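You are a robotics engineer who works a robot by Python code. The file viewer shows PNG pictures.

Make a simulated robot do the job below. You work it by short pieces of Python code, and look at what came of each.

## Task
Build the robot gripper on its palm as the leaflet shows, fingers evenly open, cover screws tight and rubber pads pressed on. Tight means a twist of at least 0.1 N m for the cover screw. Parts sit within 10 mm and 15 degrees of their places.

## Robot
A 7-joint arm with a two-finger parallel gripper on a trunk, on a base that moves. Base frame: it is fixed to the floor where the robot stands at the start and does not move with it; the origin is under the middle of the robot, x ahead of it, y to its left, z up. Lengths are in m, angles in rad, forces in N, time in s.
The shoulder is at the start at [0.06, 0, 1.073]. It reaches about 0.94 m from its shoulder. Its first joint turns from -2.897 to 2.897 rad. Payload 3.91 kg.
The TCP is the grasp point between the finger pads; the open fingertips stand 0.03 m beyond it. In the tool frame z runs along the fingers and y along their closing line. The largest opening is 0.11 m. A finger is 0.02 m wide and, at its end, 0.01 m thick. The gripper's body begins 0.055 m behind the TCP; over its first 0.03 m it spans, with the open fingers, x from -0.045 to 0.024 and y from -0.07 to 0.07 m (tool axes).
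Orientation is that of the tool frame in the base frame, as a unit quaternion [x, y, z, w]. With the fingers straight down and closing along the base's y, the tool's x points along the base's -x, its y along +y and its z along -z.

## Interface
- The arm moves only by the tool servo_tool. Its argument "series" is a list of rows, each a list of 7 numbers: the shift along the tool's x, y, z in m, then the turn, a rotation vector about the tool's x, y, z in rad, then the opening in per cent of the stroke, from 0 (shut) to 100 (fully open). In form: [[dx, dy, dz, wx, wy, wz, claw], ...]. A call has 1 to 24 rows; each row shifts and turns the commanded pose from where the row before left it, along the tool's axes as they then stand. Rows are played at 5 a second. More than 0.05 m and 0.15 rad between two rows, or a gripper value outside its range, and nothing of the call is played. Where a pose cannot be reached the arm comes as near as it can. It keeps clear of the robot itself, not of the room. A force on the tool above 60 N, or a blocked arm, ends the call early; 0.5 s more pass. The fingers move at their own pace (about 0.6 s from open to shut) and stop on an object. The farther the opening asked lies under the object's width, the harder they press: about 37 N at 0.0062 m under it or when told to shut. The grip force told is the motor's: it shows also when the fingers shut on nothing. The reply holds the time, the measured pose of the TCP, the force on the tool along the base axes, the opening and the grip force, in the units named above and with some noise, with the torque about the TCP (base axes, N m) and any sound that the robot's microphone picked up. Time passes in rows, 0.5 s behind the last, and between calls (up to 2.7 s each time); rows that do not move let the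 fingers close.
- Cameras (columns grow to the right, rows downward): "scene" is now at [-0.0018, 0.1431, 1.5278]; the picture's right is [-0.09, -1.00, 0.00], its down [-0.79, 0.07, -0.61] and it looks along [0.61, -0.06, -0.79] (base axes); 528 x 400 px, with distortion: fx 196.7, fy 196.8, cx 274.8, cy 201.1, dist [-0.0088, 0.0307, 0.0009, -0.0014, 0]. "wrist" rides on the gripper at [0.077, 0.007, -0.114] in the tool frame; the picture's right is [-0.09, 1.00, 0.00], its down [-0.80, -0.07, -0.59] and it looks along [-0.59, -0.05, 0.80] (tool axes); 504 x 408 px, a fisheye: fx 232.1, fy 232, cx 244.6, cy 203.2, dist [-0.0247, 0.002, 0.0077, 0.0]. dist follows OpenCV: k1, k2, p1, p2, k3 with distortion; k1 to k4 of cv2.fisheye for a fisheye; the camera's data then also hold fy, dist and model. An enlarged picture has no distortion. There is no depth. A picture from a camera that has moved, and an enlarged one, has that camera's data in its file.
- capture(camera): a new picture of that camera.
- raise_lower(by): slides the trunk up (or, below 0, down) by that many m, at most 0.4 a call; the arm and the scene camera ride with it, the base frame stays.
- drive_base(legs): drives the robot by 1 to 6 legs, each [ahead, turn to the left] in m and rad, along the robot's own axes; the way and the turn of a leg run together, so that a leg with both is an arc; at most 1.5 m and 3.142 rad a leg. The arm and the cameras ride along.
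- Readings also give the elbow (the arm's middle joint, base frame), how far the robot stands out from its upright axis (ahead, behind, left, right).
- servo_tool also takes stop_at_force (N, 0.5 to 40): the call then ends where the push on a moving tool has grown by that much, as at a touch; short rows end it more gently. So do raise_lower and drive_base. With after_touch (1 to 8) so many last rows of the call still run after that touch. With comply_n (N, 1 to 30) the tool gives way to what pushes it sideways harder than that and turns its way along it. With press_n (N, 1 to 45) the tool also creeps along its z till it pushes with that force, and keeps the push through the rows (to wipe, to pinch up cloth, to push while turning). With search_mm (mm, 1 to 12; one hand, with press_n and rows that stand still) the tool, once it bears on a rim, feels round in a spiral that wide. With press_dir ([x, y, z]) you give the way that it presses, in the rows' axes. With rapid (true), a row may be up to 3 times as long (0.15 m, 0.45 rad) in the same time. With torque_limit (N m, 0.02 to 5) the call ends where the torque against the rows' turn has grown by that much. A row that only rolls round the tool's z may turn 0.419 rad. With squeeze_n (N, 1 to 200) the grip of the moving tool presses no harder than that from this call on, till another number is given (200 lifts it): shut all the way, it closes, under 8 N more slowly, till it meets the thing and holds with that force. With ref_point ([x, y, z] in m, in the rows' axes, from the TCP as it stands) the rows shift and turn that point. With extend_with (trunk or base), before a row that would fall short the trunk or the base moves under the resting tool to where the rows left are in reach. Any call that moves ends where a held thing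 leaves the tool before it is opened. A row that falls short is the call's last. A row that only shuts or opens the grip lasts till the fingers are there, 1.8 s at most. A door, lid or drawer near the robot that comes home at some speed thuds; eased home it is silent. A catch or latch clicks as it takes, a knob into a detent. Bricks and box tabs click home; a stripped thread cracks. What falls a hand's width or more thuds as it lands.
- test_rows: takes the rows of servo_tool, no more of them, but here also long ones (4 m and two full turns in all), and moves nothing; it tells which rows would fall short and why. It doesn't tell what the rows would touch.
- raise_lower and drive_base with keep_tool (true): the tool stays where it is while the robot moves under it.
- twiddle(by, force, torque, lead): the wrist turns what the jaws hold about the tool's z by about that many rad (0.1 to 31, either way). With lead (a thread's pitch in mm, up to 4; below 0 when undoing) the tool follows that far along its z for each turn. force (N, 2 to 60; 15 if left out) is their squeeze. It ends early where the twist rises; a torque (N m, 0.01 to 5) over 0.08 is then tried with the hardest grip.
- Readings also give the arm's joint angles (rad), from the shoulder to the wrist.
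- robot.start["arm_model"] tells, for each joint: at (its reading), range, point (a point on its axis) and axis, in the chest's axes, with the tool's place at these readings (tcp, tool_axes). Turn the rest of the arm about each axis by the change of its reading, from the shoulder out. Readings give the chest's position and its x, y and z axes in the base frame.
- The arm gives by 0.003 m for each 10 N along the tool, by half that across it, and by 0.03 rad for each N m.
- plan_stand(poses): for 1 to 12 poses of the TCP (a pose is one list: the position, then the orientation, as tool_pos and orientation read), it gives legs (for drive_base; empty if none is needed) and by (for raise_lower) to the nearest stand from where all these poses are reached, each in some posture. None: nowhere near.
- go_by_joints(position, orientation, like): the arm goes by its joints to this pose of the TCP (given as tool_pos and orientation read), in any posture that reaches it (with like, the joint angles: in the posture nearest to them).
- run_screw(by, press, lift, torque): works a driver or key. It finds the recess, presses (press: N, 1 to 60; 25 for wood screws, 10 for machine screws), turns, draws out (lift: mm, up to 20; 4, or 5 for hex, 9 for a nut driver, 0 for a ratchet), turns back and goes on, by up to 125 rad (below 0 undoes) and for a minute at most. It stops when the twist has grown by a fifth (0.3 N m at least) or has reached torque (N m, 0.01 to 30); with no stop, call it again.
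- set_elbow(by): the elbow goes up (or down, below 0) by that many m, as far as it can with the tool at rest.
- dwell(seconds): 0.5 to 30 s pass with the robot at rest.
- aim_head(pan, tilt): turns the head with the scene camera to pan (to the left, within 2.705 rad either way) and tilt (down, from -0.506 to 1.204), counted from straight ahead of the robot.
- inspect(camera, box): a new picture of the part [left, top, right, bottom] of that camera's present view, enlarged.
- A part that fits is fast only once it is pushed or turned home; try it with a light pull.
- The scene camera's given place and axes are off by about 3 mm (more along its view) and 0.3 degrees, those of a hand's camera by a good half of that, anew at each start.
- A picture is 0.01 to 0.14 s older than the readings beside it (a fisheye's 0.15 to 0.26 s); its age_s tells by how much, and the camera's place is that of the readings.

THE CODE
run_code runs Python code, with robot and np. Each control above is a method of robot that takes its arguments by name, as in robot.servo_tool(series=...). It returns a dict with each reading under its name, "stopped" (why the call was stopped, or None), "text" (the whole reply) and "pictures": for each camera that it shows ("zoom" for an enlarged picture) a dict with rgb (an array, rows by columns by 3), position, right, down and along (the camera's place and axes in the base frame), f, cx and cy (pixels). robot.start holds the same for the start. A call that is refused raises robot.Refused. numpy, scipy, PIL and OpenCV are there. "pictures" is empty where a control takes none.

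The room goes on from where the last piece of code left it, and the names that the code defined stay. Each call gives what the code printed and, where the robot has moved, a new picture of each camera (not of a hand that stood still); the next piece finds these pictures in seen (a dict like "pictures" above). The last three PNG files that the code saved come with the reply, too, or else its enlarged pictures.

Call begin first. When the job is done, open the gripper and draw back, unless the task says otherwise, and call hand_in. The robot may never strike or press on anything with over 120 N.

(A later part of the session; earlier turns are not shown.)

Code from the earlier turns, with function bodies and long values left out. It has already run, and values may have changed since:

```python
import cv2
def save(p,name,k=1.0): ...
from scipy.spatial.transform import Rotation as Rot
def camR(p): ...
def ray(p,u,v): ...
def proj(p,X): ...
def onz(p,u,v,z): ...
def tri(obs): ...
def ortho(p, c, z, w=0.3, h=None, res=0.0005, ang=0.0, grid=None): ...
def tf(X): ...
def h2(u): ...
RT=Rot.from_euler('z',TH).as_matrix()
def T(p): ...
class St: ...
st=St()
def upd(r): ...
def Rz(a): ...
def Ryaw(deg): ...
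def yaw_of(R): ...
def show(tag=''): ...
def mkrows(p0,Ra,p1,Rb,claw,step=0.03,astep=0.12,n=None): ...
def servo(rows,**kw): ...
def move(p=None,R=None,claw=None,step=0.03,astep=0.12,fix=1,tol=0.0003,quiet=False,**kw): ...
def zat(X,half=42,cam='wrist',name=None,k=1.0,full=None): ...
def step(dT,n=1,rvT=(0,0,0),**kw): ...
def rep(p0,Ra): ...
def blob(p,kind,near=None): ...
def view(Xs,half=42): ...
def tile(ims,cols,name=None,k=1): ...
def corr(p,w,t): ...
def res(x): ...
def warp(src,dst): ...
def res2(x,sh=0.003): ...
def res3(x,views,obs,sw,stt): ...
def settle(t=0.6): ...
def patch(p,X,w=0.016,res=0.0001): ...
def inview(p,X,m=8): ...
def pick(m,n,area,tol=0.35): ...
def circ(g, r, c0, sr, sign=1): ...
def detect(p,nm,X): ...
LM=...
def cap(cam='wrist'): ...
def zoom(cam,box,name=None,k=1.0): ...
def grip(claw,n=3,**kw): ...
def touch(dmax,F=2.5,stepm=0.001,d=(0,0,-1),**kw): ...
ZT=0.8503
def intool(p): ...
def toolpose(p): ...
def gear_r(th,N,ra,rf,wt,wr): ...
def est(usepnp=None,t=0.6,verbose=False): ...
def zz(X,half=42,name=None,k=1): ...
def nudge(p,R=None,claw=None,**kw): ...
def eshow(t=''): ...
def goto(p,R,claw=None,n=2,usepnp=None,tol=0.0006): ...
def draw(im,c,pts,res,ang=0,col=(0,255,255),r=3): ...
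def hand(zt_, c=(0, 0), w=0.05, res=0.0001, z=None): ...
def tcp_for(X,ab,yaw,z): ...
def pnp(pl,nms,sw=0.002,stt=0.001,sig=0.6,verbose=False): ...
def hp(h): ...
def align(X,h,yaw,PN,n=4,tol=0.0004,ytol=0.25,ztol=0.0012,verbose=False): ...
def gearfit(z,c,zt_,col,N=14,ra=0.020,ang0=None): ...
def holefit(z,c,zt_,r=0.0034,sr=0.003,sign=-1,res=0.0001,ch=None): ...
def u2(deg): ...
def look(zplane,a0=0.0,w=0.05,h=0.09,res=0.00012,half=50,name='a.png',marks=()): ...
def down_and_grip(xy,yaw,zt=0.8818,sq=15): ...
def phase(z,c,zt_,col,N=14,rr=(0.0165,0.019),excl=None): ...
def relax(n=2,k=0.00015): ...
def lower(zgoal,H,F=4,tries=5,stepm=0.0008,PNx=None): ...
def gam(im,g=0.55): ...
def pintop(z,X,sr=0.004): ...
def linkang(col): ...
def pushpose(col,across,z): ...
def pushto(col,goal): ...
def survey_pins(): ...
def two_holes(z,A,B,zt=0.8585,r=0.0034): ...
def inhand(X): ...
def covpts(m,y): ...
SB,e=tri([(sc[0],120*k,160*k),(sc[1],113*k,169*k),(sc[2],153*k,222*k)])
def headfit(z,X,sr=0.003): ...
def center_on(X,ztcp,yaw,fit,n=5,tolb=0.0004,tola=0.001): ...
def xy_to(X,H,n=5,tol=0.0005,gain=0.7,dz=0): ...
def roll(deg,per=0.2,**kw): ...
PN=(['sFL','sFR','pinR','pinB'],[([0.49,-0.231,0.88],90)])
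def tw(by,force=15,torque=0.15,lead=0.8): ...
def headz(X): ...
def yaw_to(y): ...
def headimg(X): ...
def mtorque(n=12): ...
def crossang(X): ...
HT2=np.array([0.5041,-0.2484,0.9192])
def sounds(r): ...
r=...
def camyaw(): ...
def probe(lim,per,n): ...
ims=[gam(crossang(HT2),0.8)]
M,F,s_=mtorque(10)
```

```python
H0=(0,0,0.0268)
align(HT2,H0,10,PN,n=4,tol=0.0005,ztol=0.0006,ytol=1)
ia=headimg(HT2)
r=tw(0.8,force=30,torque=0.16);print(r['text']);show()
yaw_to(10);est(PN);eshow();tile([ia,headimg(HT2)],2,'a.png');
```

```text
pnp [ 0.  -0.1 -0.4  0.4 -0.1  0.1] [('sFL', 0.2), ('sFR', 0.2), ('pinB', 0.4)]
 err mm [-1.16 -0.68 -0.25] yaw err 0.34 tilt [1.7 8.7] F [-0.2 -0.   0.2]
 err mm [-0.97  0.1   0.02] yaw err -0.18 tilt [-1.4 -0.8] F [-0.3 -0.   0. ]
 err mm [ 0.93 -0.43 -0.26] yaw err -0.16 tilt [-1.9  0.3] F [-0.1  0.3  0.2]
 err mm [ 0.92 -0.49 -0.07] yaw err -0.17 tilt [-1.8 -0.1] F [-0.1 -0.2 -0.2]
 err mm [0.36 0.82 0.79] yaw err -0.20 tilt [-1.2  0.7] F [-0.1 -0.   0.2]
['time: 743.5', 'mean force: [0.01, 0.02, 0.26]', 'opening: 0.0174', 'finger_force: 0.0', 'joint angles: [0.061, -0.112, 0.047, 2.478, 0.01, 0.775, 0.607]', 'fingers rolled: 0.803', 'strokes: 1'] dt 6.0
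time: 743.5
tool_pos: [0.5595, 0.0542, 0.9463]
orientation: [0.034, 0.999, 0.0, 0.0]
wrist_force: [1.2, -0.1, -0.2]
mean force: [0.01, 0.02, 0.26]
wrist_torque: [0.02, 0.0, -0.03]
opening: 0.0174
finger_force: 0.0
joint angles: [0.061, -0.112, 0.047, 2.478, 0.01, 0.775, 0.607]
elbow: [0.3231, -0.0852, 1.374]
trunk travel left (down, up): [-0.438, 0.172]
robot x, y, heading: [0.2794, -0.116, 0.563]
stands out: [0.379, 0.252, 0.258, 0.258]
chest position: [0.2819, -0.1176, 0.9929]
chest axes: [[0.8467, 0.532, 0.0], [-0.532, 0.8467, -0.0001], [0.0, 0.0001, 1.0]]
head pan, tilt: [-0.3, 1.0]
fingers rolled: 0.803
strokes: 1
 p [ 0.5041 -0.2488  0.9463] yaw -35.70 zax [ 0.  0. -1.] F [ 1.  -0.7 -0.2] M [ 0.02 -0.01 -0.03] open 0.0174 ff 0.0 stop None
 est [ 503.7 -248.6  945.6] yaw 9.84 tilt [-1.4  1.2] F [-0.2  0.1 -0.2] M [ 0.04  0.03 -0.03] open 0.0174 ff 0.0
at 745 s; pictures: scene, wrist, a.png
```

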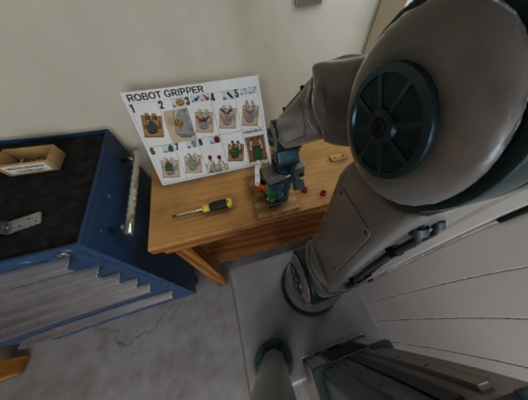

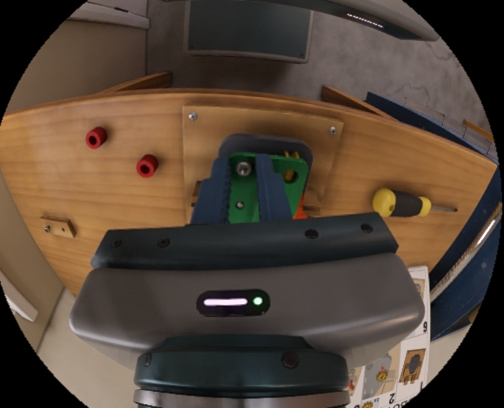

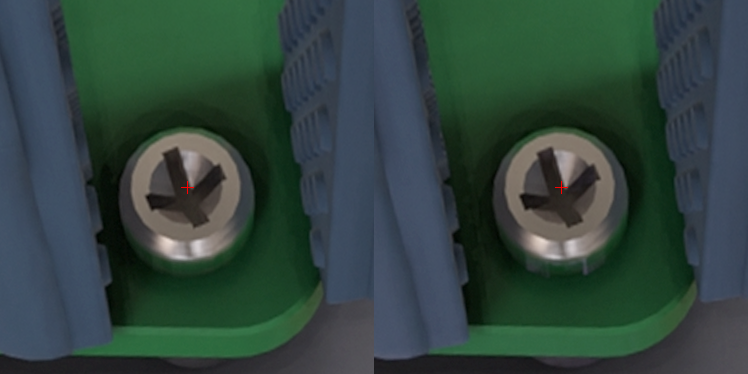

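```python
step([0,0,0.05],n=4)
move([0.62,-0.48,0.99],0,claw=18,fix=0,quiet=True);move([SB[0]+0.001,SB[1],0.95],0,fix=0,quiet=True)
goto([SB[0]+0.001,SB[1],0.912],0,n=1);print(st.q,RT.T@np.array(st.r['elbow']))
X,z=center_on([SB[0]+0.001,SB[1],0.8695],0.8942,0,headfit,n=6)
grip(0,n=1,squeeze_n=8);grip(0,n=3,squeeze_n=200);est();eshow()
z,im=look(0.8695,0,w=0.04,h=0.04,res=0.0001,half=42,name=None);zheld=st.e[2]-0.8695
r=step([0,0,0.016],n=8,stop_at_force=5);print(r['stopped']);step([0,0,0.02]);est();eshow()
z2,im2=look(st.e[2]-zheld,0,w=0.04,h=0.04,res=0.0001,half=42,name=None);tile([im,im2],2,'a.png');print(zheld)
```

```text
est [ 651.6 -560.3  911.7] yaw -0.18 tilt [3.7 6.4] F [-0.1  0.2  0.1] M [0.01 0.02 0.  ] open 0.0196 ff 0.1
[0.44, 0.534, -0.284, 1.721, 0.188, 0.915, -0.794] [ 0.4352 -0.3541  1.3018]
  off a,b 0.15 0.27 z 911.7 tilt [3.7 6.4]
  off a,b -0.58 0.16 z 893.6 tilt [-0.4 -4. ]
 est [ 652.7 -559.4  894.3] yaw -0.08 tilt [ 0.5 -3. ] F [0.1 0.2 0. ] M [-0.05 -0.04 -0.01] open 0.0095 ff 35.8
None
 est [ 650.2 -559.6  928.9] yaw -0.14 tilt [-0.3 -4.4] F [ 0.   0.3 -0.2] M [-0.03  0.02  0.01] open 0.0095 ff 35.8
0.024804934297544823
at 759 s; pictures: scene, wrist, a.png
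```

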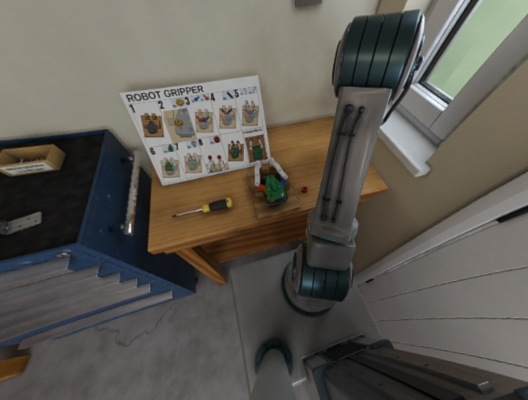

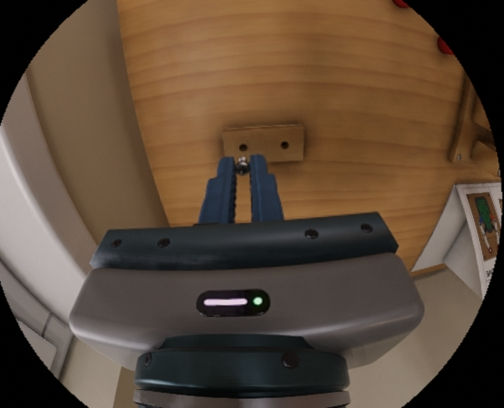

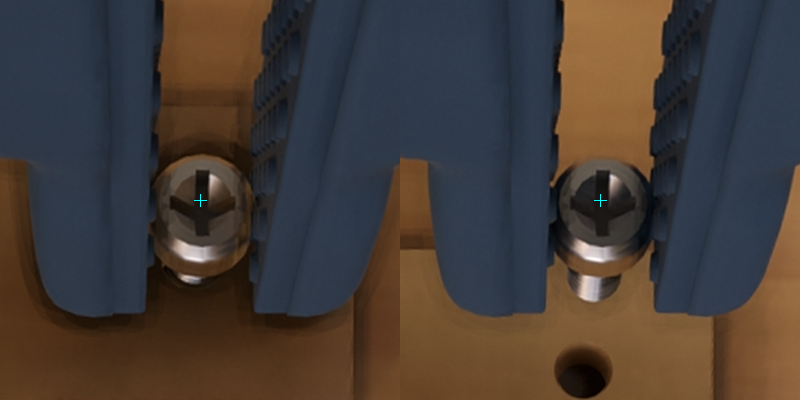

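```python
H=(-0.0003,-0.0001,0.041);Y=0
BB=LM['bossB'].copy();BB[2]=0.9142
move(st.p+[0,0,0.07],fix=0,quiet=True)
move(tcp_for(BB,H,Y,1.0),Y,fix=0,quiet=True)
PN=(['sFL','sFR','pinR','pinB','pL2','pR2'],[([0.54,-0.231,0.89],100)])
align(BB+[0,0,0.012],H,Y,PN,n=1)
align(BB+[0,0,0.002],H,Y,PN,n=3,tol=0.0006,ytol=0.8)
xy_to(BB,H,n=3)
z,im=look(0.9142,0,w=0.04,h=0.04,res=0.0001,half=42,name=None,marks=[BB])
r=touch(0.0045,F=3,stepm=0.0006);est(PN);eshow();print(r['stopped'],hp(H)*1000)
xy_to(BB,H,n=3)
r=touch(0.008,F=3,stepm=0.0005);est(PN);eshow();print(r['stopped'],hp(H)*1000)
z,im2=look(st.e[2]-zheld,0,w=0.04,h=0.04,res=0.0001,half=42,name=None,marks=[BB]);tile([gam(im,0.8),gam(im2,0.8)],2,'a.png');
```

```text
pnp [-0.8 -0.1  0.1  0.4  0.5  1.3] [('sFL', 0.2), ('sFR', 0.1), ('pinR', 0.0), ('pinB', 0.1), ('pL2', 0.1), ('pR2', 0.2)]
 err mm [  0.6   -2.5  -34.64] yaw err -0.27 tilt [-4.9  0.8] F [0.  0.1 0. ]
 err mm [-1.07  1.59  0.04] yaw err 0.22 tilt [ 2.3 -1.8] F [-0.   0.1 -0.1]
pnp [-1.  -1.1 -0.6 -0.3  1.   0.5] [('sFL', 0.5), ('sFR', 0.6), ('pinR', 0.2), ('pinB', 0.1), ('pL2', 0.4), ('pR2', 0.4)]
 err mm [ -1.14   1.51 -10.04] yaw err 0.22 tilt [ 2.4 -2. ] F [0.1 0.3 0.2]
 err mm [1.27 0.15 1.27] yaw err 0.30 tilt [ 1.  -2.2] F [-0.2 -0.  -0.2]
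 err mm [-0.7   0.42 -1.12] yaw err 0.23 tilt [ 2.3 -3.1] F [-0.   0.1 -0.4]
 err mm [-1.01 -0.54  0.27] yaw err 0.27 tilt [ 2.5 -3.1] F [-0.2 -0.  -0.2]
  xy err [-1.01 -0.54] z 915.9 tilt [ 2.5 -3.1] F [-0.2 -0.  -0.2]
  xy err [0.19 0.03] z 916.3 tilt [ 3.3 -3.5] F [-0.1 -0.1  0. ]
 est [ 587.5 -231.6  953.9] yaw -0.26 tilt [ 5.  -2.7] F [ 1.1 -0.1 -0.1] M [-0.   -0.08 -0.01] open 0.0095 ff 35.4
stopped in row 8: the force on the tool changed by as much as was asked; the commanded pose now lies on the row's line, as far along as the tool got [ 587.3798 -231.7965  912.8976]
  xy err [0.08 0.87] z 912.9 tilt [ 5.  -2.7] F [ 1.1 -0.1 -0.1]
  xy err [0.19 0.59] z 912.6 tilt [ 2.4 -2.2] F [ 0.6 -0.1  0.6]
  xy err [-0.2 -0.5] z 911.7 tilt [ 4.  -3.9] F [ 0.3 -0.2  0.2]
 est [ 587.8 -230.6  948.1] yaw -0.23 tilt [ 2.8 -3.1] F [ 0.2 -0.   0.3] M [-0.03 -0.04 -0.03] open 0.0095 ff 35.1
stopped in row 13: the force on the tool changed by as much as was asked; the commanded pose now lies on the row's line, as far along as the tool got [ 587.6039 -230.79    907.0924]
at 780 s; pictures: scene, wrist, a.png
```

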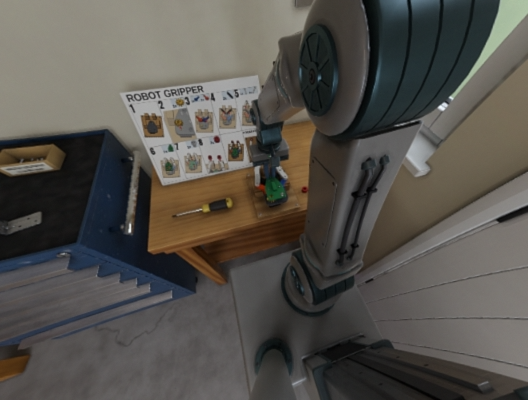

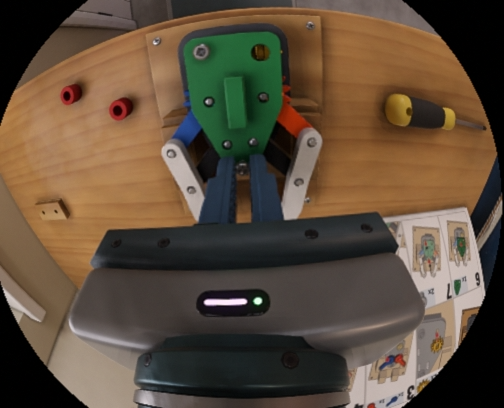

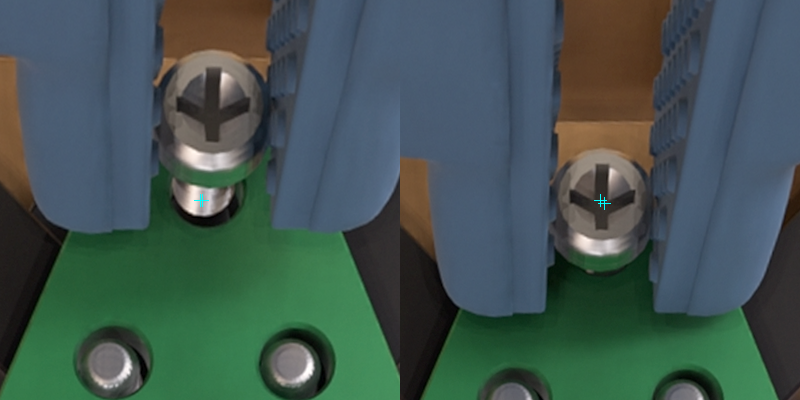

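```python
r=roll(120,per=0.12,press_n=4,torque_limit=0.12);print(sounds(r));est();eshow()
grip(16,n=3);yaw_to(0)
HB=np.array([0.5875,-0.2309,0.9228]);H0=(0,0,0.0262)
align(HB,H0,0,PN,n=4,tol=0.0005,ztol=0.0005,ytol=1)
ia=headimg(HB)
r=tw(12.5,force=15,torque=0.1);show()
yaw_to(0);est(PN);eshow();tile([ia,headimg(HB)],2,'a.png');
```

```text
[]
 est [ 585.9 -231.8  948.4] yaw -120.17 tilt [-6.  -1.8] F [-3.5 -1.8  2.8] M [-0.04  0.05  0.03] open 0.0095 ff 35.6
pnp [-0.3 -1.4  0.1  0.2  0.8 -0.1] [('sFL', 0.4), ('sFR', 0.5), ('pinR', 0.2), ('pinB', 0.3), ('pL2', 0.3), ('pR2', 0.3)]
 err mm [ 0.38 -0.3   3.27] yaw err 0.13 tilt [-2.7  1.3] F [0.1 0.4 0.2]
 err mm [-0.65 -0.1   0.41] yaw err 0.22 tilt [-3.6  2. ] F [ 0.2 -0.1  0.2]
 err mm [ 1.08 -0.01  0.11] yaw err 0.14 tilt [-0.4 -1. ] F [ 0.3  0.  -0.2]
 err mm [-0.42  0.67 -0.44] yaw err 0.19 tilt [-3.8  1.2] F [-0.2 -0.2  0.1]
 err mm [-0.66 -0.35  0.56] yaw err 0.19 tilt [-3.   1.4] F [-0.  -0.2 -0.4]
['time: 835.5', 'mean force: [-0.17, -0.02, 0.11]', 'opening: 0.0174', 'finger_force: 0.0', 'joint angles: [-0.04, 0.087, 0.009, 2.257, -0.01, 0.785, 0.009]', 'fingers rolled: 12.497', 'strokes: 6'] dt 42.89999999999998
 p [ 0.5866 -0.2296  0.946 ] yaw 3.01 zax [ 0.0131 -0.0054 -0.9999] F [-0.4 -0.   1.1] M [-0.02  0.    0.01] open 0.0174 ff 0.0 stop None
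 est [ 587.9 -230.5  945.9] yaw 0.03 tilt [14.3 -7.5] F [0.1 0.3 0.1] M [ 0.02 -0.04  0.01] open 0.0174 ff 0.0
at 837 s; pictures: scene, wrist, a.png
```

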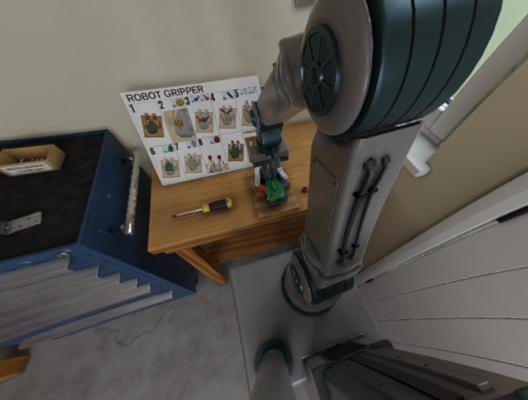

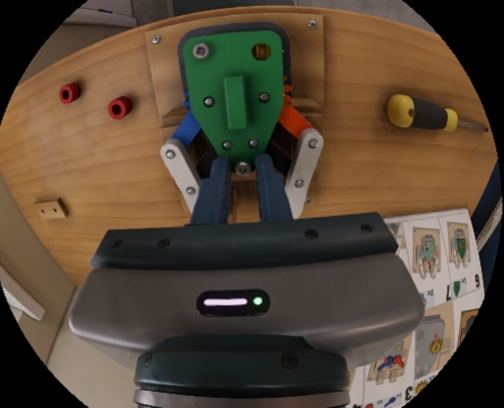

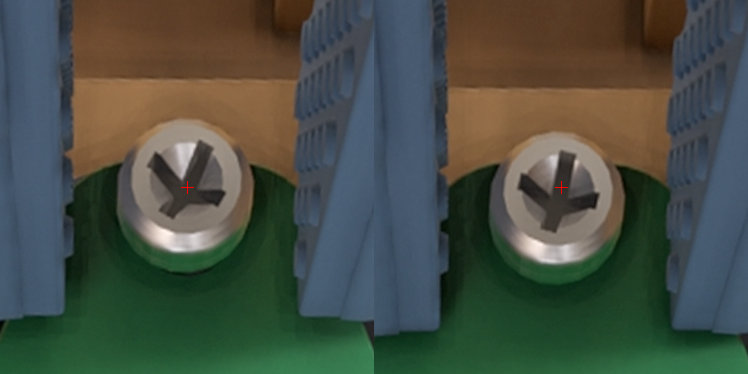

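```python
step([0,0,0.05],n=4)
def Rh(deg,pitch=0):
    # level hand: z along heading deg (pitched down by pitch), tool x up
    zt=u2(deg)*np.cos(np.radians(pitch))+np.array([0,0,-np.sin(np.radians(pitch))]);yt=np.cross(zt,[0,0,1.]);yt/=np.linalg.norm(yt);xt=np.cross(yt,zt)
    return np.array([xt,yt,zt]).T
def toB(p,R): return [float(x) for x in list(RT@np.array(p))+list(Rot.from_matrix(RT@R).as_quat())]
print(Rh(0))
for y in (0.12,0.05,-0.05):
    r=robot.plan_stand(poses=[toB([0.49,y,0.867],Rh(0)),toB([0.42,y,0.867],Rh(0)),toB([0.49,y,1.0],Rh(0))]);print(y,r['text'])
move([0.555,-0.04,1.0],45,claw=45,fix=0,quiet=True);move([0.557,0.03,0.99],87.6,fix=0,quiet=True);est()
zd=zz([0.558,0.01,0.866],half=110);save(ortho(zd,[0.558,0.01],0.8668,w=0.25,h=0.08,res=0.00025),'a.png')
```

```text
[[-0.  0.  1.]
 [ 0. -1.  0.]
 [ 1.  0.  0.]]
0.12 legs: []
by: 0.0
0.05 legs: []
by: 0.0
-0.05 legs: [[0.0, 0.785], [-0.1061, 0.0], [0.0, -0.785]]
by: 0.0
at 842 s; pictures: scene, wrist, a.png
```

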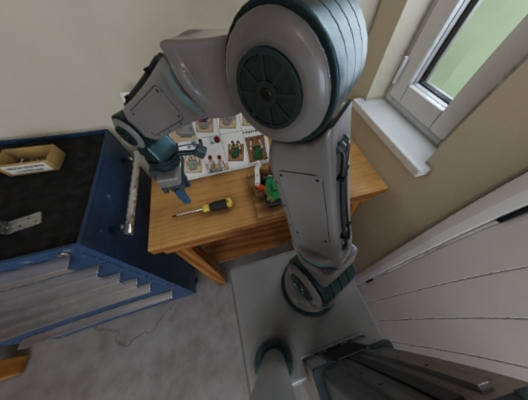

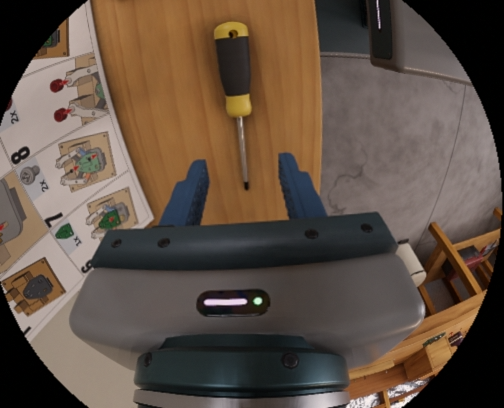

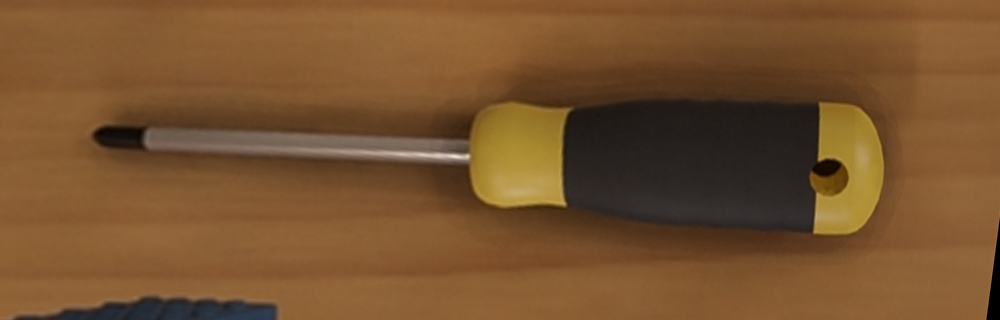

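```python
move([0.62,0.03,0.97],20,fix=0,quiet=True);move([0.50,0.03,0.96],0,claw=100,fix=0,quiet=True);est();d1=zz([0.56,0.07,0.86],half=70);d1b=zz([0.56,-0.04,0.866],half=70)
move([0.665,0.03,0.97],0,fix=0,quiet=True);est();d2=zz([0.56,0.07,0.86],half=70);d2b=zz([0.56,-0.04,0.866],half=70)
tile([ortho(z,[0.56,0.065],0.8668,w=0.12,h=0.04,res=0.00015) for z in(d1,d2)]+[ortho(z,[0.557,-0.035],0.8668,w=0.12,h=0.045,res=0.00015) for z in(d1b,d2b)],1,'a.png');print(d1['position'],d2['position'])
```

```text
[0.4226 0.0351 1.0781] [0.5847 0.04   1.0901]
at 848 s; pictures: scene, wrist, a.png
```

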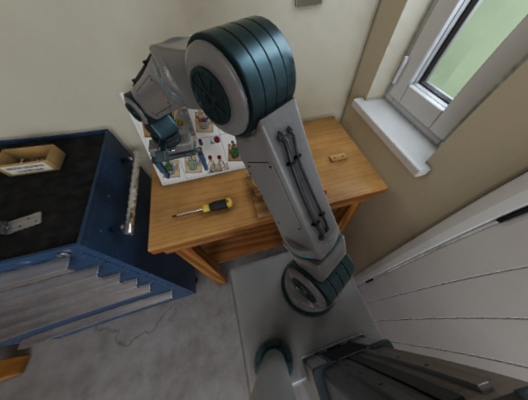

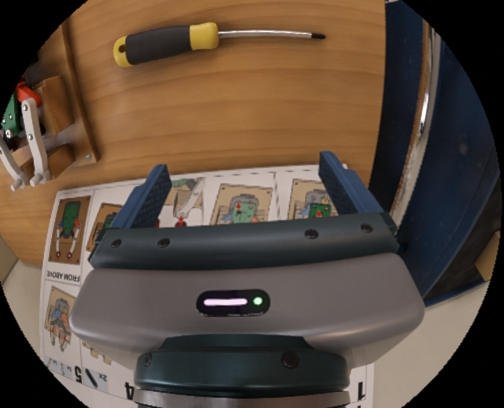

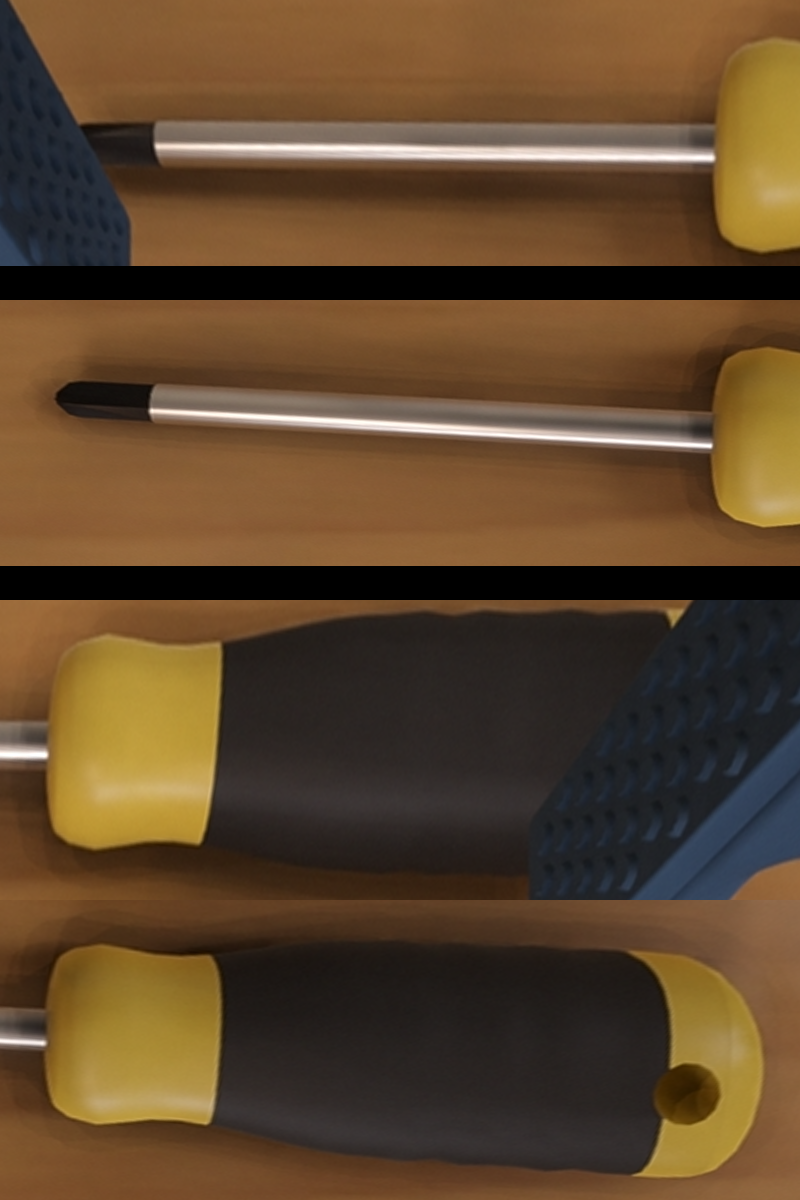

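```python
DG=np.array([0.5575,-0.035,0.8667]);DY=87.5
move([0.58,0.0,0.98],45,claw=44,fix=0,quiet=True);move([DG[0],DG[1],0.96],DY,fix=0,quiet=True)
goto([DG[0],DG[1],0.92],DY,n=1)
z,im=look(0.8667,-0.005,w=0.07,h=0.12,res=0.0002,half=70,name=None)
down_and_grip(DG,DY,zt=0.887,sq=12);DP0=st.e.copy();DR0=st.eR.copy()
z,im2=look(0.8667,-0.005,w=0.07,h=0.12,res=0.0002,half=70,name=None)
step([0,0,0.04],n=4);est();eshow()
z,im3=look(0.8667+st.e[2]-DP0[2],-0.005,w=0.07,h=0.12,res=0.0002,half=70,name=None);tile([im,im2,im3],3,'a.png');
```

```text
est [557.7 -36.3 920.4] yaw 87.60 tilt [-7.   3.8] F [0.2 0.2 0.6] M [-0.03 -0.01 -0.01] open 0.0482 ff 0.1
down est [557.5 -33.6 886.6] yaw 87.14 tilt [1.3 0.4] F [-0.2 -0.2  0.1] M [-0.02 -0.02  0.01] open 0.0482 ff 0.1
held est [557.5 -33.7 886.4] yaw 87.16 tilt [1.6 0. ] F [ 0.  -0.3  0.5] M [-0.04 -0.02  0.03] open 0.0325 ff 36.1
 est [557.2 -32.4 925.4] yaw 87.20 tilt [ 1.9 -1.6] F [-0. -0. -1.] M [-0.02  0.02  0.02] open 0.0325 ff 36.2
at 862 s; pictures: scene, wrist, a.png
```

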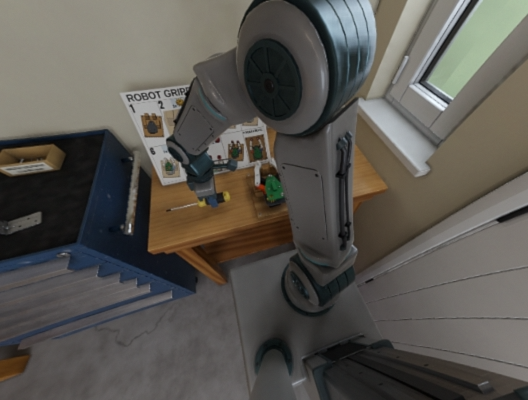

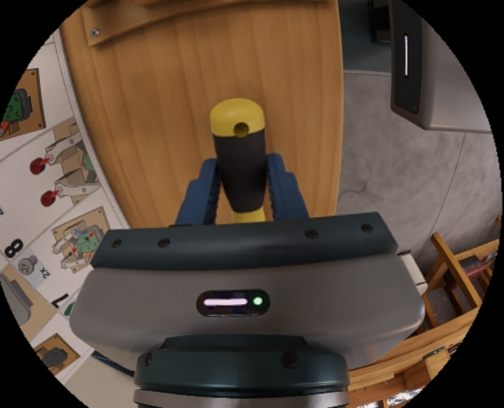

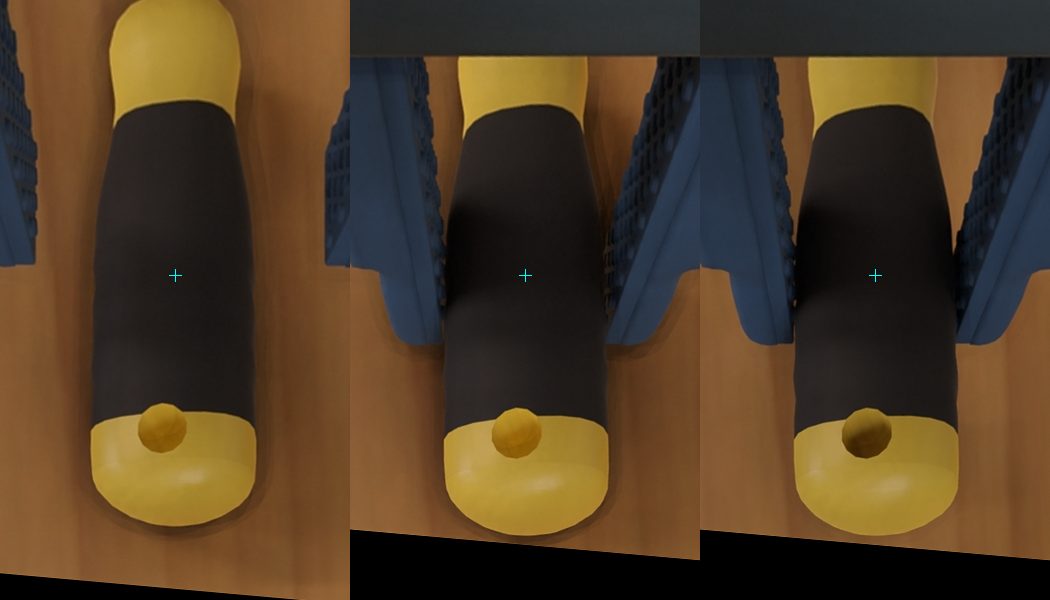

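```python
EY=0.11
move([0.514,0.0,0.93],DY,fix=0,quiet=True);move([0.514,0.0,0.93],0,fix=0,quiet=True);move([0.514,EY,0.92],0,fix=0,quiet=True)
goto([0.514,EY,0.893],0,n=1)
r=touch(0.012,F=2,stepm=0.0007);est();eshow();print(r['stopped']);EP0=st.e.copy()
grip(33,n=3);grip(44,n=3);settle(1.5);step([0,0,0.05],n=4)
move([0.56,EY,0.98],0,claw=100,fix=0,quiet=True);est()
e1=zz([0.55,EY,0.866],half=100);save(draw(ortho(e1,[0.56,EY],0.8667,w=0.08,h=0.24,res=0.00025),[0.56,EY],[[0.462,EY],[0.514,EY],[0.66,EY]],0.00025),'a.png')
```

```text
est [514.6 109.5 892. ] yaw -0.02 tilt [-3.2  0.6] F [ 0.2  0.3 -0.8] M [-0.02  0.05 -0.01] open 0.0325 ff 36.4
 est [514. 108. 887.] yaw -0.20 tilt [-2.2  1.7] F [-0.2 -0.5  0.3] M [-0.01  0.01 -0.02] open 0.0325 ff 36.9
stopped in row 11: the force on the tool changed by as much as was asked; the commanded pose now lies on the row's line, as far along as the tool got
at 879 s; pictures: scene, wrist, a.png
```

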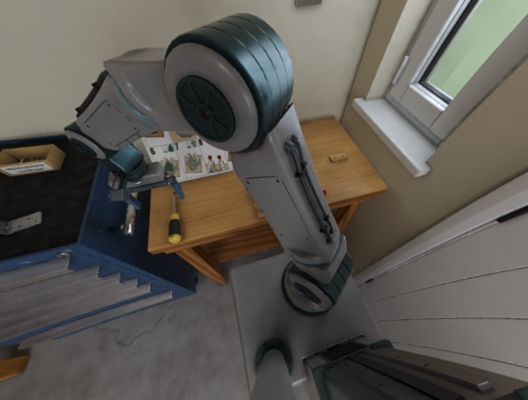

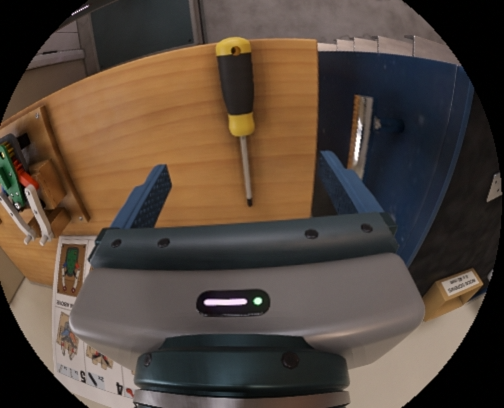

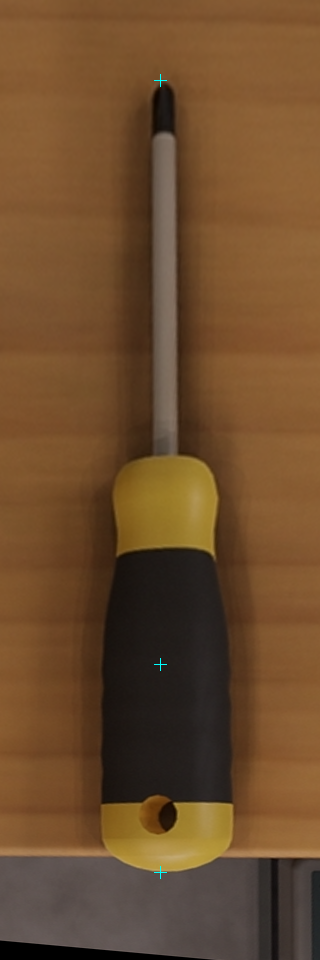

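```python
RH=Rh(0.3,3.4);PH=np.array([0.495,0.1084,0.8678]);RHd=RH@Rz(np.pi)
def testpath(wps,claw=45):
    rows=[];p=st.p;R=st.R
    for q,Rq in wps:
        rows+=mkrows(p,R,q,Rq,claw,n=1);p,R=np.array(q),Rq
    print(robot.test_rows(series=rows)['text'])
print(st.q)
print('camera up, roll left');testpath([([0.52,EY,1.02],Ryaw(90)),([0.50,EY,1.02],Ryaw(179)),([0.46,EY,1.0],RH),(PH-0.08*RH[:,2]+[0,0,0.06],RH),(PH-0.08*RH[:,2],RH),(PH,RH)])
print('camera up, roll right');testpath([([0.52,EY,1.02],Ryaw(-90)),([0.50,EY,1.02],Ryaw(-179)),([0.46,EY,1.0],RH),(PH-0.08*RH[:,2]+[0,0,0.06],RH),(PH-0.08*RH[:,2],RH),(PH,RH)])
print('camera down');testpath([([0.46,EY,1.02],Ryaw(0)),([0.44,EY,1.0],RHd),(PH-0.08*RH[:,2]+[0,0,0.06],RHd),(PH-0.08*RH[:,2],RHd),(PH,RHd)])
```

```text
[-0.639, 0.36, 0.234, 1.777, -0.093, 1.019, 0.915]
camera up, roll left
every row is in reach
camera up, roll right
would fall short: row 3, 4, 5, 6 (row 3: the arm would meet the robot's body; short by 0.034 m and 1.152 rad; another posture of the arm reaches the last pose; with extend_with the robot looks for a place from which the rows are in reach)
camera down
would fall short: row 4, 5 (row 4: the arm would meet the robot's body; short by 0.023 m and 0.0 rad; another posture of the arm reaches the last pose; with extend_with the robot looks for a place from which the rows are in reach)
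at 879 s; pictures: scene, wrist
```

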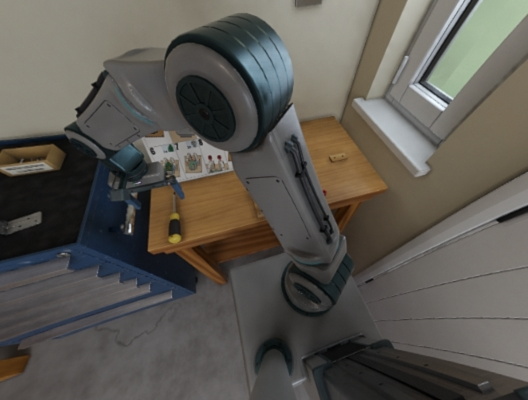

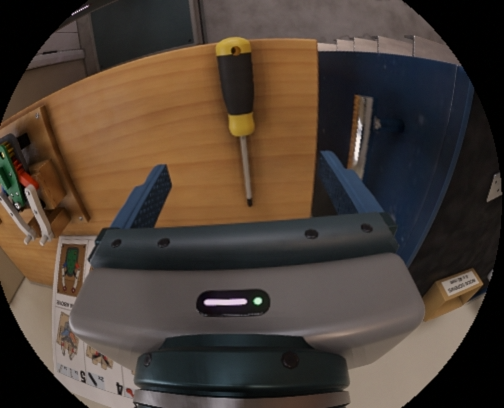

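```python
move([0.52,EY,1.02],Ryaw(90),claw=45,fix=0,quiet=True);move([0.50,EY,1.02],Ryaw(179),fix=0,quiet=True)
move([0.46,EY,1.0],RH,fix=0,astep=0.08);print(st.q,RT.T@np.array(st.r['elbow']))
move(PH-0.02*RH[:,2]+[0,0,0.05],RH,fix=0,step=0.015);est();print(st.e,st.eR,st.q)
```

```text
move p [0.4582 0.1092 0.9992] yaw -179.47 zax [ 0.9982  0.0039 -0.0604] F [-0.1 -0.5  0.3] M [0.01 0.01 0.01] open 0.0491 ff 0.0 stop None
[-0.997, 0.501, 0.593, 2.332, -1.684, 1.752, -0.4] [ 0.333  -0.0605  1.3145]
move p [0.4732 0.1078 0.9209] yaw -178.76 zax [ 0.9983  0.0012 -0.0577] F [-0.1 -0.7  1.1] M [ 0.02 -0.01 -0.05] open 0.0491 ff 0.1 stop None
[0.4738 0.108  0.9202] [[ 0.059   0.0038  0.9983]
 [ 0.0021 -1.      0.0037]
 [ 0.9983  0.0019 -0.059 ]] [-1.114, 0.702, 0.403, 2.318, -1.74, 1.738, -0.201]
at 891 s; pictures: scene, wrist
```

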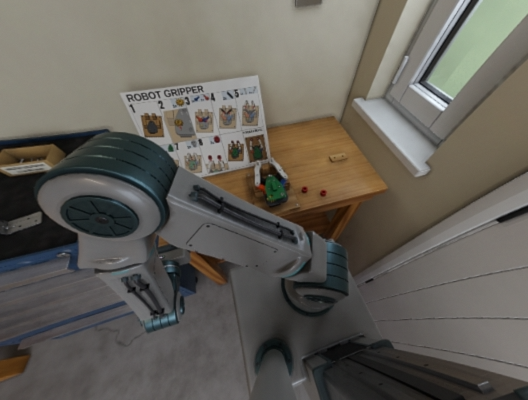

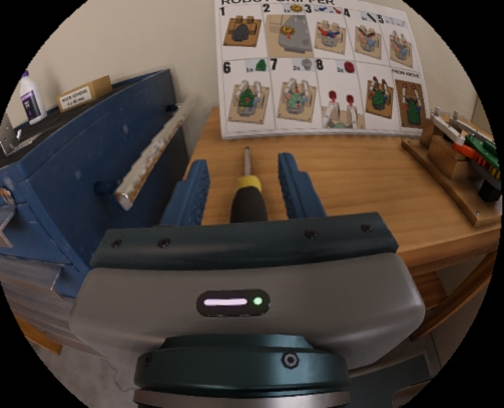

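```python
def overlay(z,pts,col=(255,0,0)):
    im=np.ascontiguousarray(np.asarray(z['rgb'],np.uint8)).copy()
    for X in pts:
        u,v=proj(z,X);cv2.drawMarker(im,(int(round(u)),int(round(v))),col,cv2.MARKER_CROSS,9,1)
    return im
axis=[PH+t*RH[:,2] for t in(0.0,0.071,0.171)]
zl=zoom('wrist',[300,40,430,140],'b.png',1.6)
move(PH+[0,0,0.022],RH,fix=0,step=0.01,quiet=True,stop_at_force=5);est();z1=zz(axis[1],half=60)
nudge(PH+[0,0,0.004],RH,step=0.006);est();nudge(PH,RH,step=0.004);est();print(st.e,st.eR[:,2],st.Fm);z2=zz(axis[1],half=60)
tile([overlay(z1,axis),overlay(z2,axis)],2,'a.png');
```

```text
[0.4947 0.1093 0.8681] [ 0.998   0.0077 -0.063 ] [-0.118  -0.2092 -0.11  ]
at 897 s; pictures: scene, wrist, b.png, a.png
```

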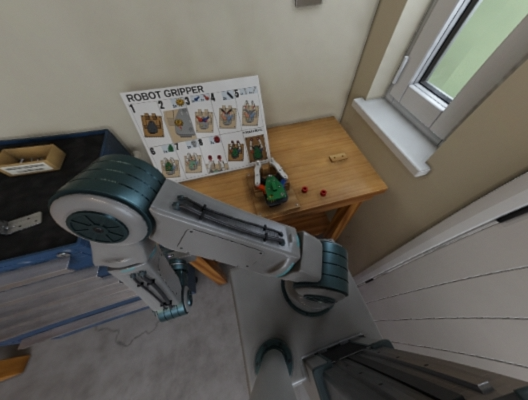

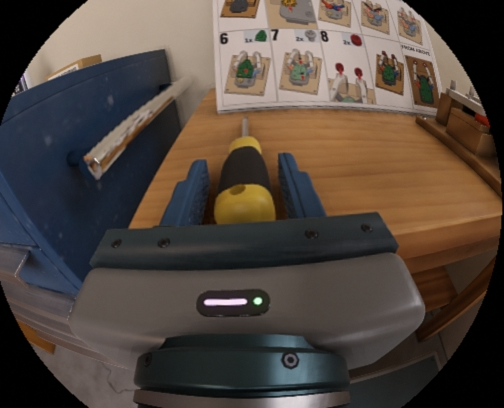

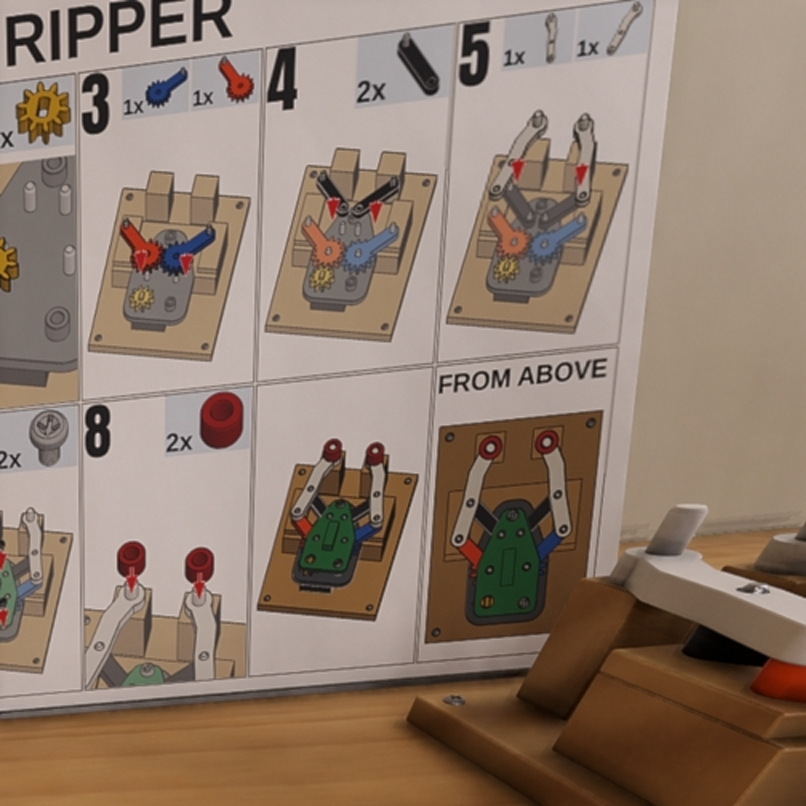

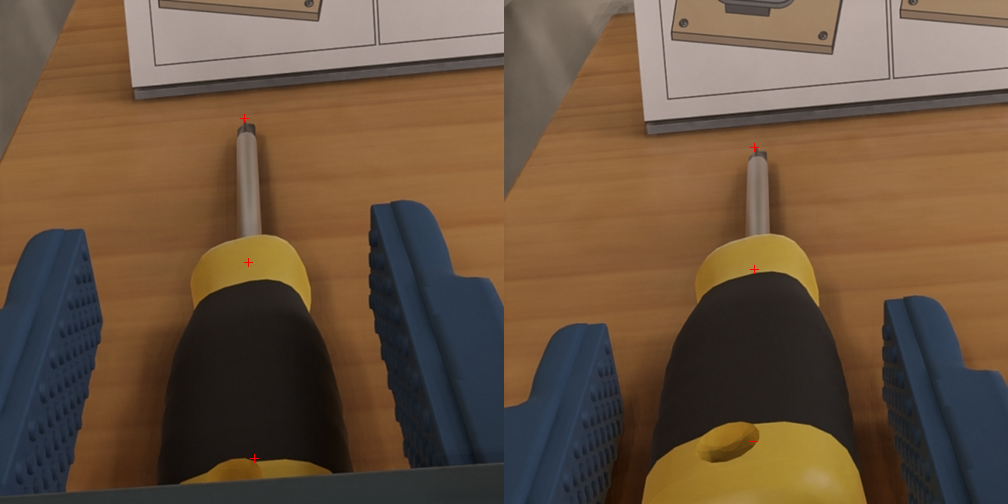

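```python
grip(0,n=1,squeeze_n=12);grip(0,n=4,squeeze_n=200);est();print(st.e,st.eR[:,2],st.Fm,st.open,st.ff);PHg=st.e.copy();RHg=st.eR.copy()
za=zz(axis[1],half=60)
step([0,0,0.03],n=4);move([0.47,EY,1.06],RH,fix=0,quiet=True)
testpath([([0.55,0.06,1.10],Ryaw(179.9)),([0.55,0.0,1.10],Ryaw(90)),([0.55,-0.02,1.10],Ryaw(0))],claw=0)
move([0.55,0.06,1.10],Ryaw(179.9),fix=0,astep=0.08);move([0.55,0.0,1.10],Ryaw(90),fix=0,quiet=True);move([0.55,-0.02,1.10],Ryaw(0),fix=0);est();print(st.q,st.Fm)
zb_=zz(st.e+[0,0,-0.07],half=60)
tile([za,zb_],2,'a.png');
```

```text
[0.495  0.1094 0.8672] [ 0.9979  0.0076 -0.0646] [ 0.2738 -0.3933 -0.29  ] 0.0329 36.8
every row is in reach
move p [0.5501 0.059  1.1014] yaw 180.00 zax [-0.003   0.0113 -0.9999] F [-0.  -0.4 -0.6] M [-0.02  0.01 -0.02] open 0.0329 ff 36.7 stop None
move p [ 0.5482 -0.0195  1.0993] yaw 0.25 zax [ 0.0028 -0.0049 -1.    ] F [-0.1  0.2 -1.2] M [-0.02  0.    0.02] open 0.0329 ff 36.1 stop None
[-0.552, 0.01, 0.079, 1.861, -0.003, 1.271, 0.634] [-0.2606  0.2439 -1.02  ]
at 914 s; pictures: scene, wrist, a.png
```

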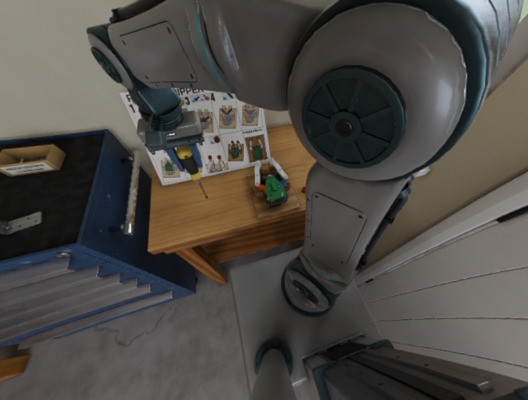

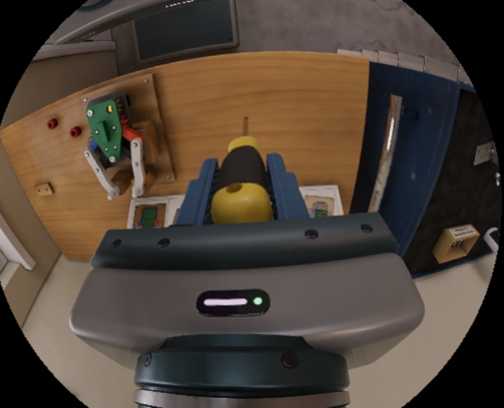

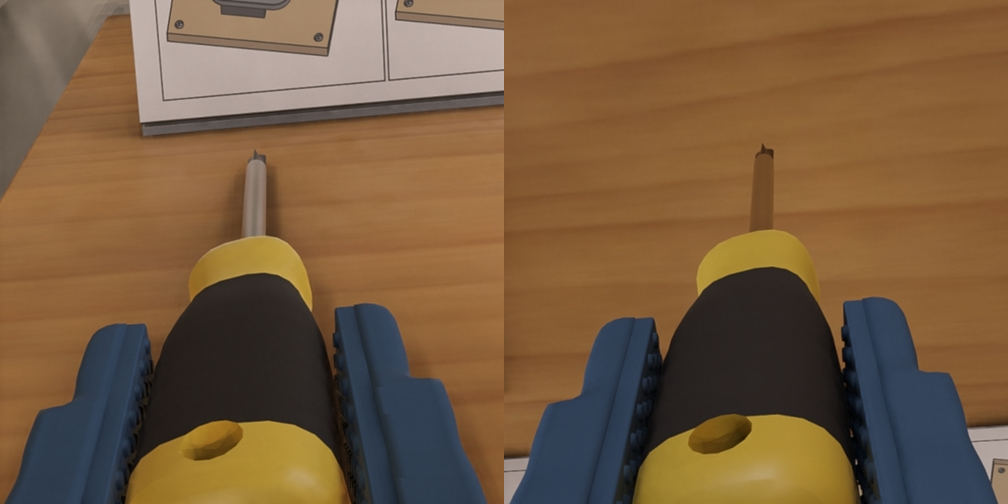

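```python
goto([0.55,-0.02,1.035],0,n=1)
r=touch(0.022,F=2,stepm=0.0008);est();eshow();Ld=st.e[2]-ZT;print(r['stopped'],Ld)
step([0,0,0.012]);est()
zw=zz(st.e+[0,0,-Ld],half=42);q=intool(zw)
im=overlay(q,[[0,0,Ld],[0,0,Ld-0.015],[0,0,Ld-0.1]]);u,v=proj(q,[0,0,Ld]);save(im[int(v)-50:int(v)+130,int(u)-70:int(u)+70],'b.png',3);print(u,v,q['f'])
sz=[]
for y in (0,90,179.5):
    move(st.p,y,fix=0,quiet=True);est();z=zat(st.e+[0,0,-Ld+0.02],half=20,cam='scene');sz.append((z,st.e.copy(),st.eR.copy()))
def crop(z,e,R):
    im=overlay(z,[e+R[:,2]*Ld,e+R[:,2]*(Ld-0.06)]);u,v=proj(z,e+R[:,2]*Ld);return im[int(v)-170:int(v)+40,int(u)-90:int(u)+50]
tile([crop(*s_) for s_ in sz],3,'a.png',2.4);print(sz[0][0]['f'])
```

```text
est [ 549.8  -18.5 1035.2] yaw -0.18 tilt [ 2.2 -2.3] F [ 0.2 -0.5 -0.9] M [ 0.01 -0.03 -0.02] open 0.0329 ff 36.5
 est [ 551.1  -17.9 1024.4] yaw -0.28 tilt [ 1.3 -2. ] F [-0.3  0.1  0.5] M [0.04 0.02 0.01] open 0.0329 ff 36.0
stopped in row 17: the force on the tool changed by as much as was asked; the commanded pose now lies on the row's line, as far along as the tool got 0.1741342343608191
250.11898488138706 271.2967690328781 1237.6
2529.3
at 932 s; pictures: scene, wrist, b.png, a.png
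```

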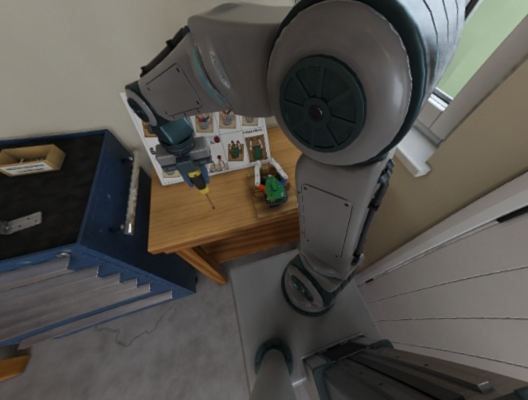

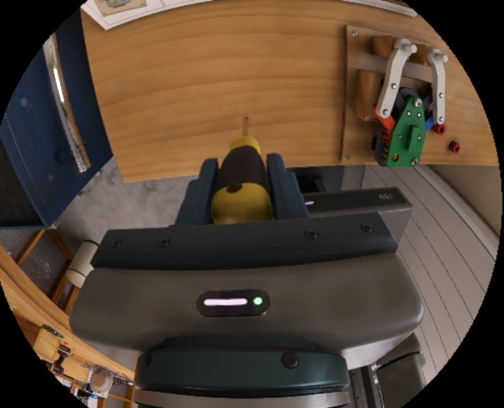

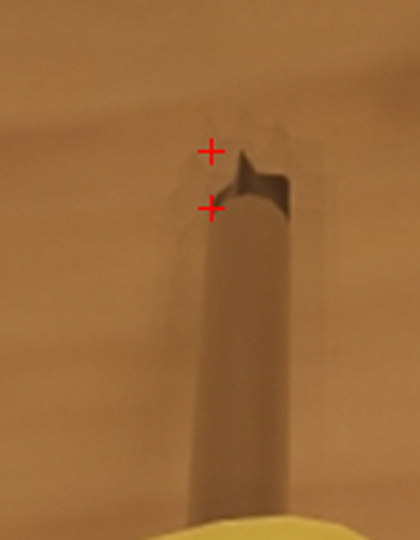

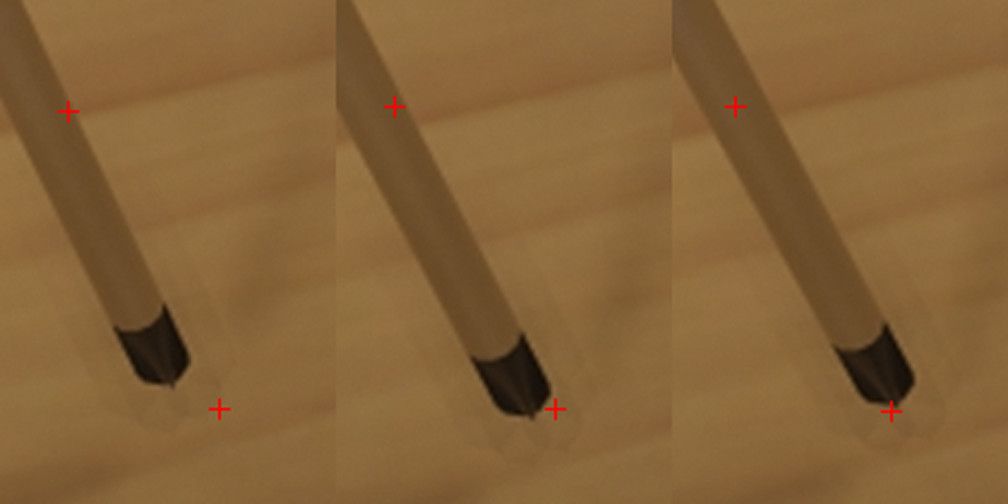

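```python
HD=np.array([0.0023,0.0028,0.1741])
move([0.55,-0.03,1.13],90,fix=0,quiet=True);move([0.56,-0.08,1.14],0,fix=0,quiet=True)
HB=np.array([0.5875,-0.2309,0.921])
move(tcp_for(HB,HD,0,1.135),0,fix=0,quiet=True)
PN=(['sFL','sFR','sBL','sBR','pinR','pinB','pL2','pR2'],[([0.56,-0.231,0.89],70)])
align(HB+[0,0,0.015],HD,0,PN,n=1,ytol=1)
align(HB+[0,0,0.005],HD,0,PN,n=4,tol=0.0007,ytol=1);print(st.q)
zw=zz(HB,half=42);u,v=proj(zw,HB);save(overlay(zw,[hp(HD),HB])[int(v)-80:int(v)+80,int(u)-80:int(u)+80],'a.png',3)
zs=zat(HB,half=14,cam='scene',name='b.png')
```

```text
pnp [-0.9 -0.3  0.8  0.3  0.6 -0.1] [('sFL', 0.2), ('sFR', 0.2), ('sBL', 0.3), ('sBR', 0.2), ('pinR', 0.1), ('pinB', 0.1), ('pL2', 0.2), ('pR2', 0.1)]
 err mm [ -0.74  -1.43 -22.65] yaw err 0.08 tilt [2.5 5.4] F [ 0.4 -0.3 -0.8]
 err mm [ 0.51 -2.27 -0.97] yaw err 0.06 tilt [-0.5 -3.7] F [-0.1  0.1 -1. ]
pnp [ 0.2 -1.4  1.7 -0.1 -0.1 -0.7] [('sFL', 0.2), ('sFR', 0.3), ('sBL', 0.5), ('sBR', 0.2), ('pinR', 0.1), ('pinB', 0.1), ('pL2', 0.1), ('pR2', 0.2)]
 err mm [  0.52  -2.24 -10.99] yaw err 0.06 tilt [-0.5 -3.7] F [ 0.2  0.  -1. ]
 err mm [-0.07  0.28 -0.14] yaw err 0.09 tilt [ 2.3 -4.6] F [-0.1 -0.2 -0.8]
[-0.098, -0.089, -0.058, 1.965, -0.009, 1.265, 0.051]
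at 944 s; pictures: scene, wrist, a.png, b.png
```

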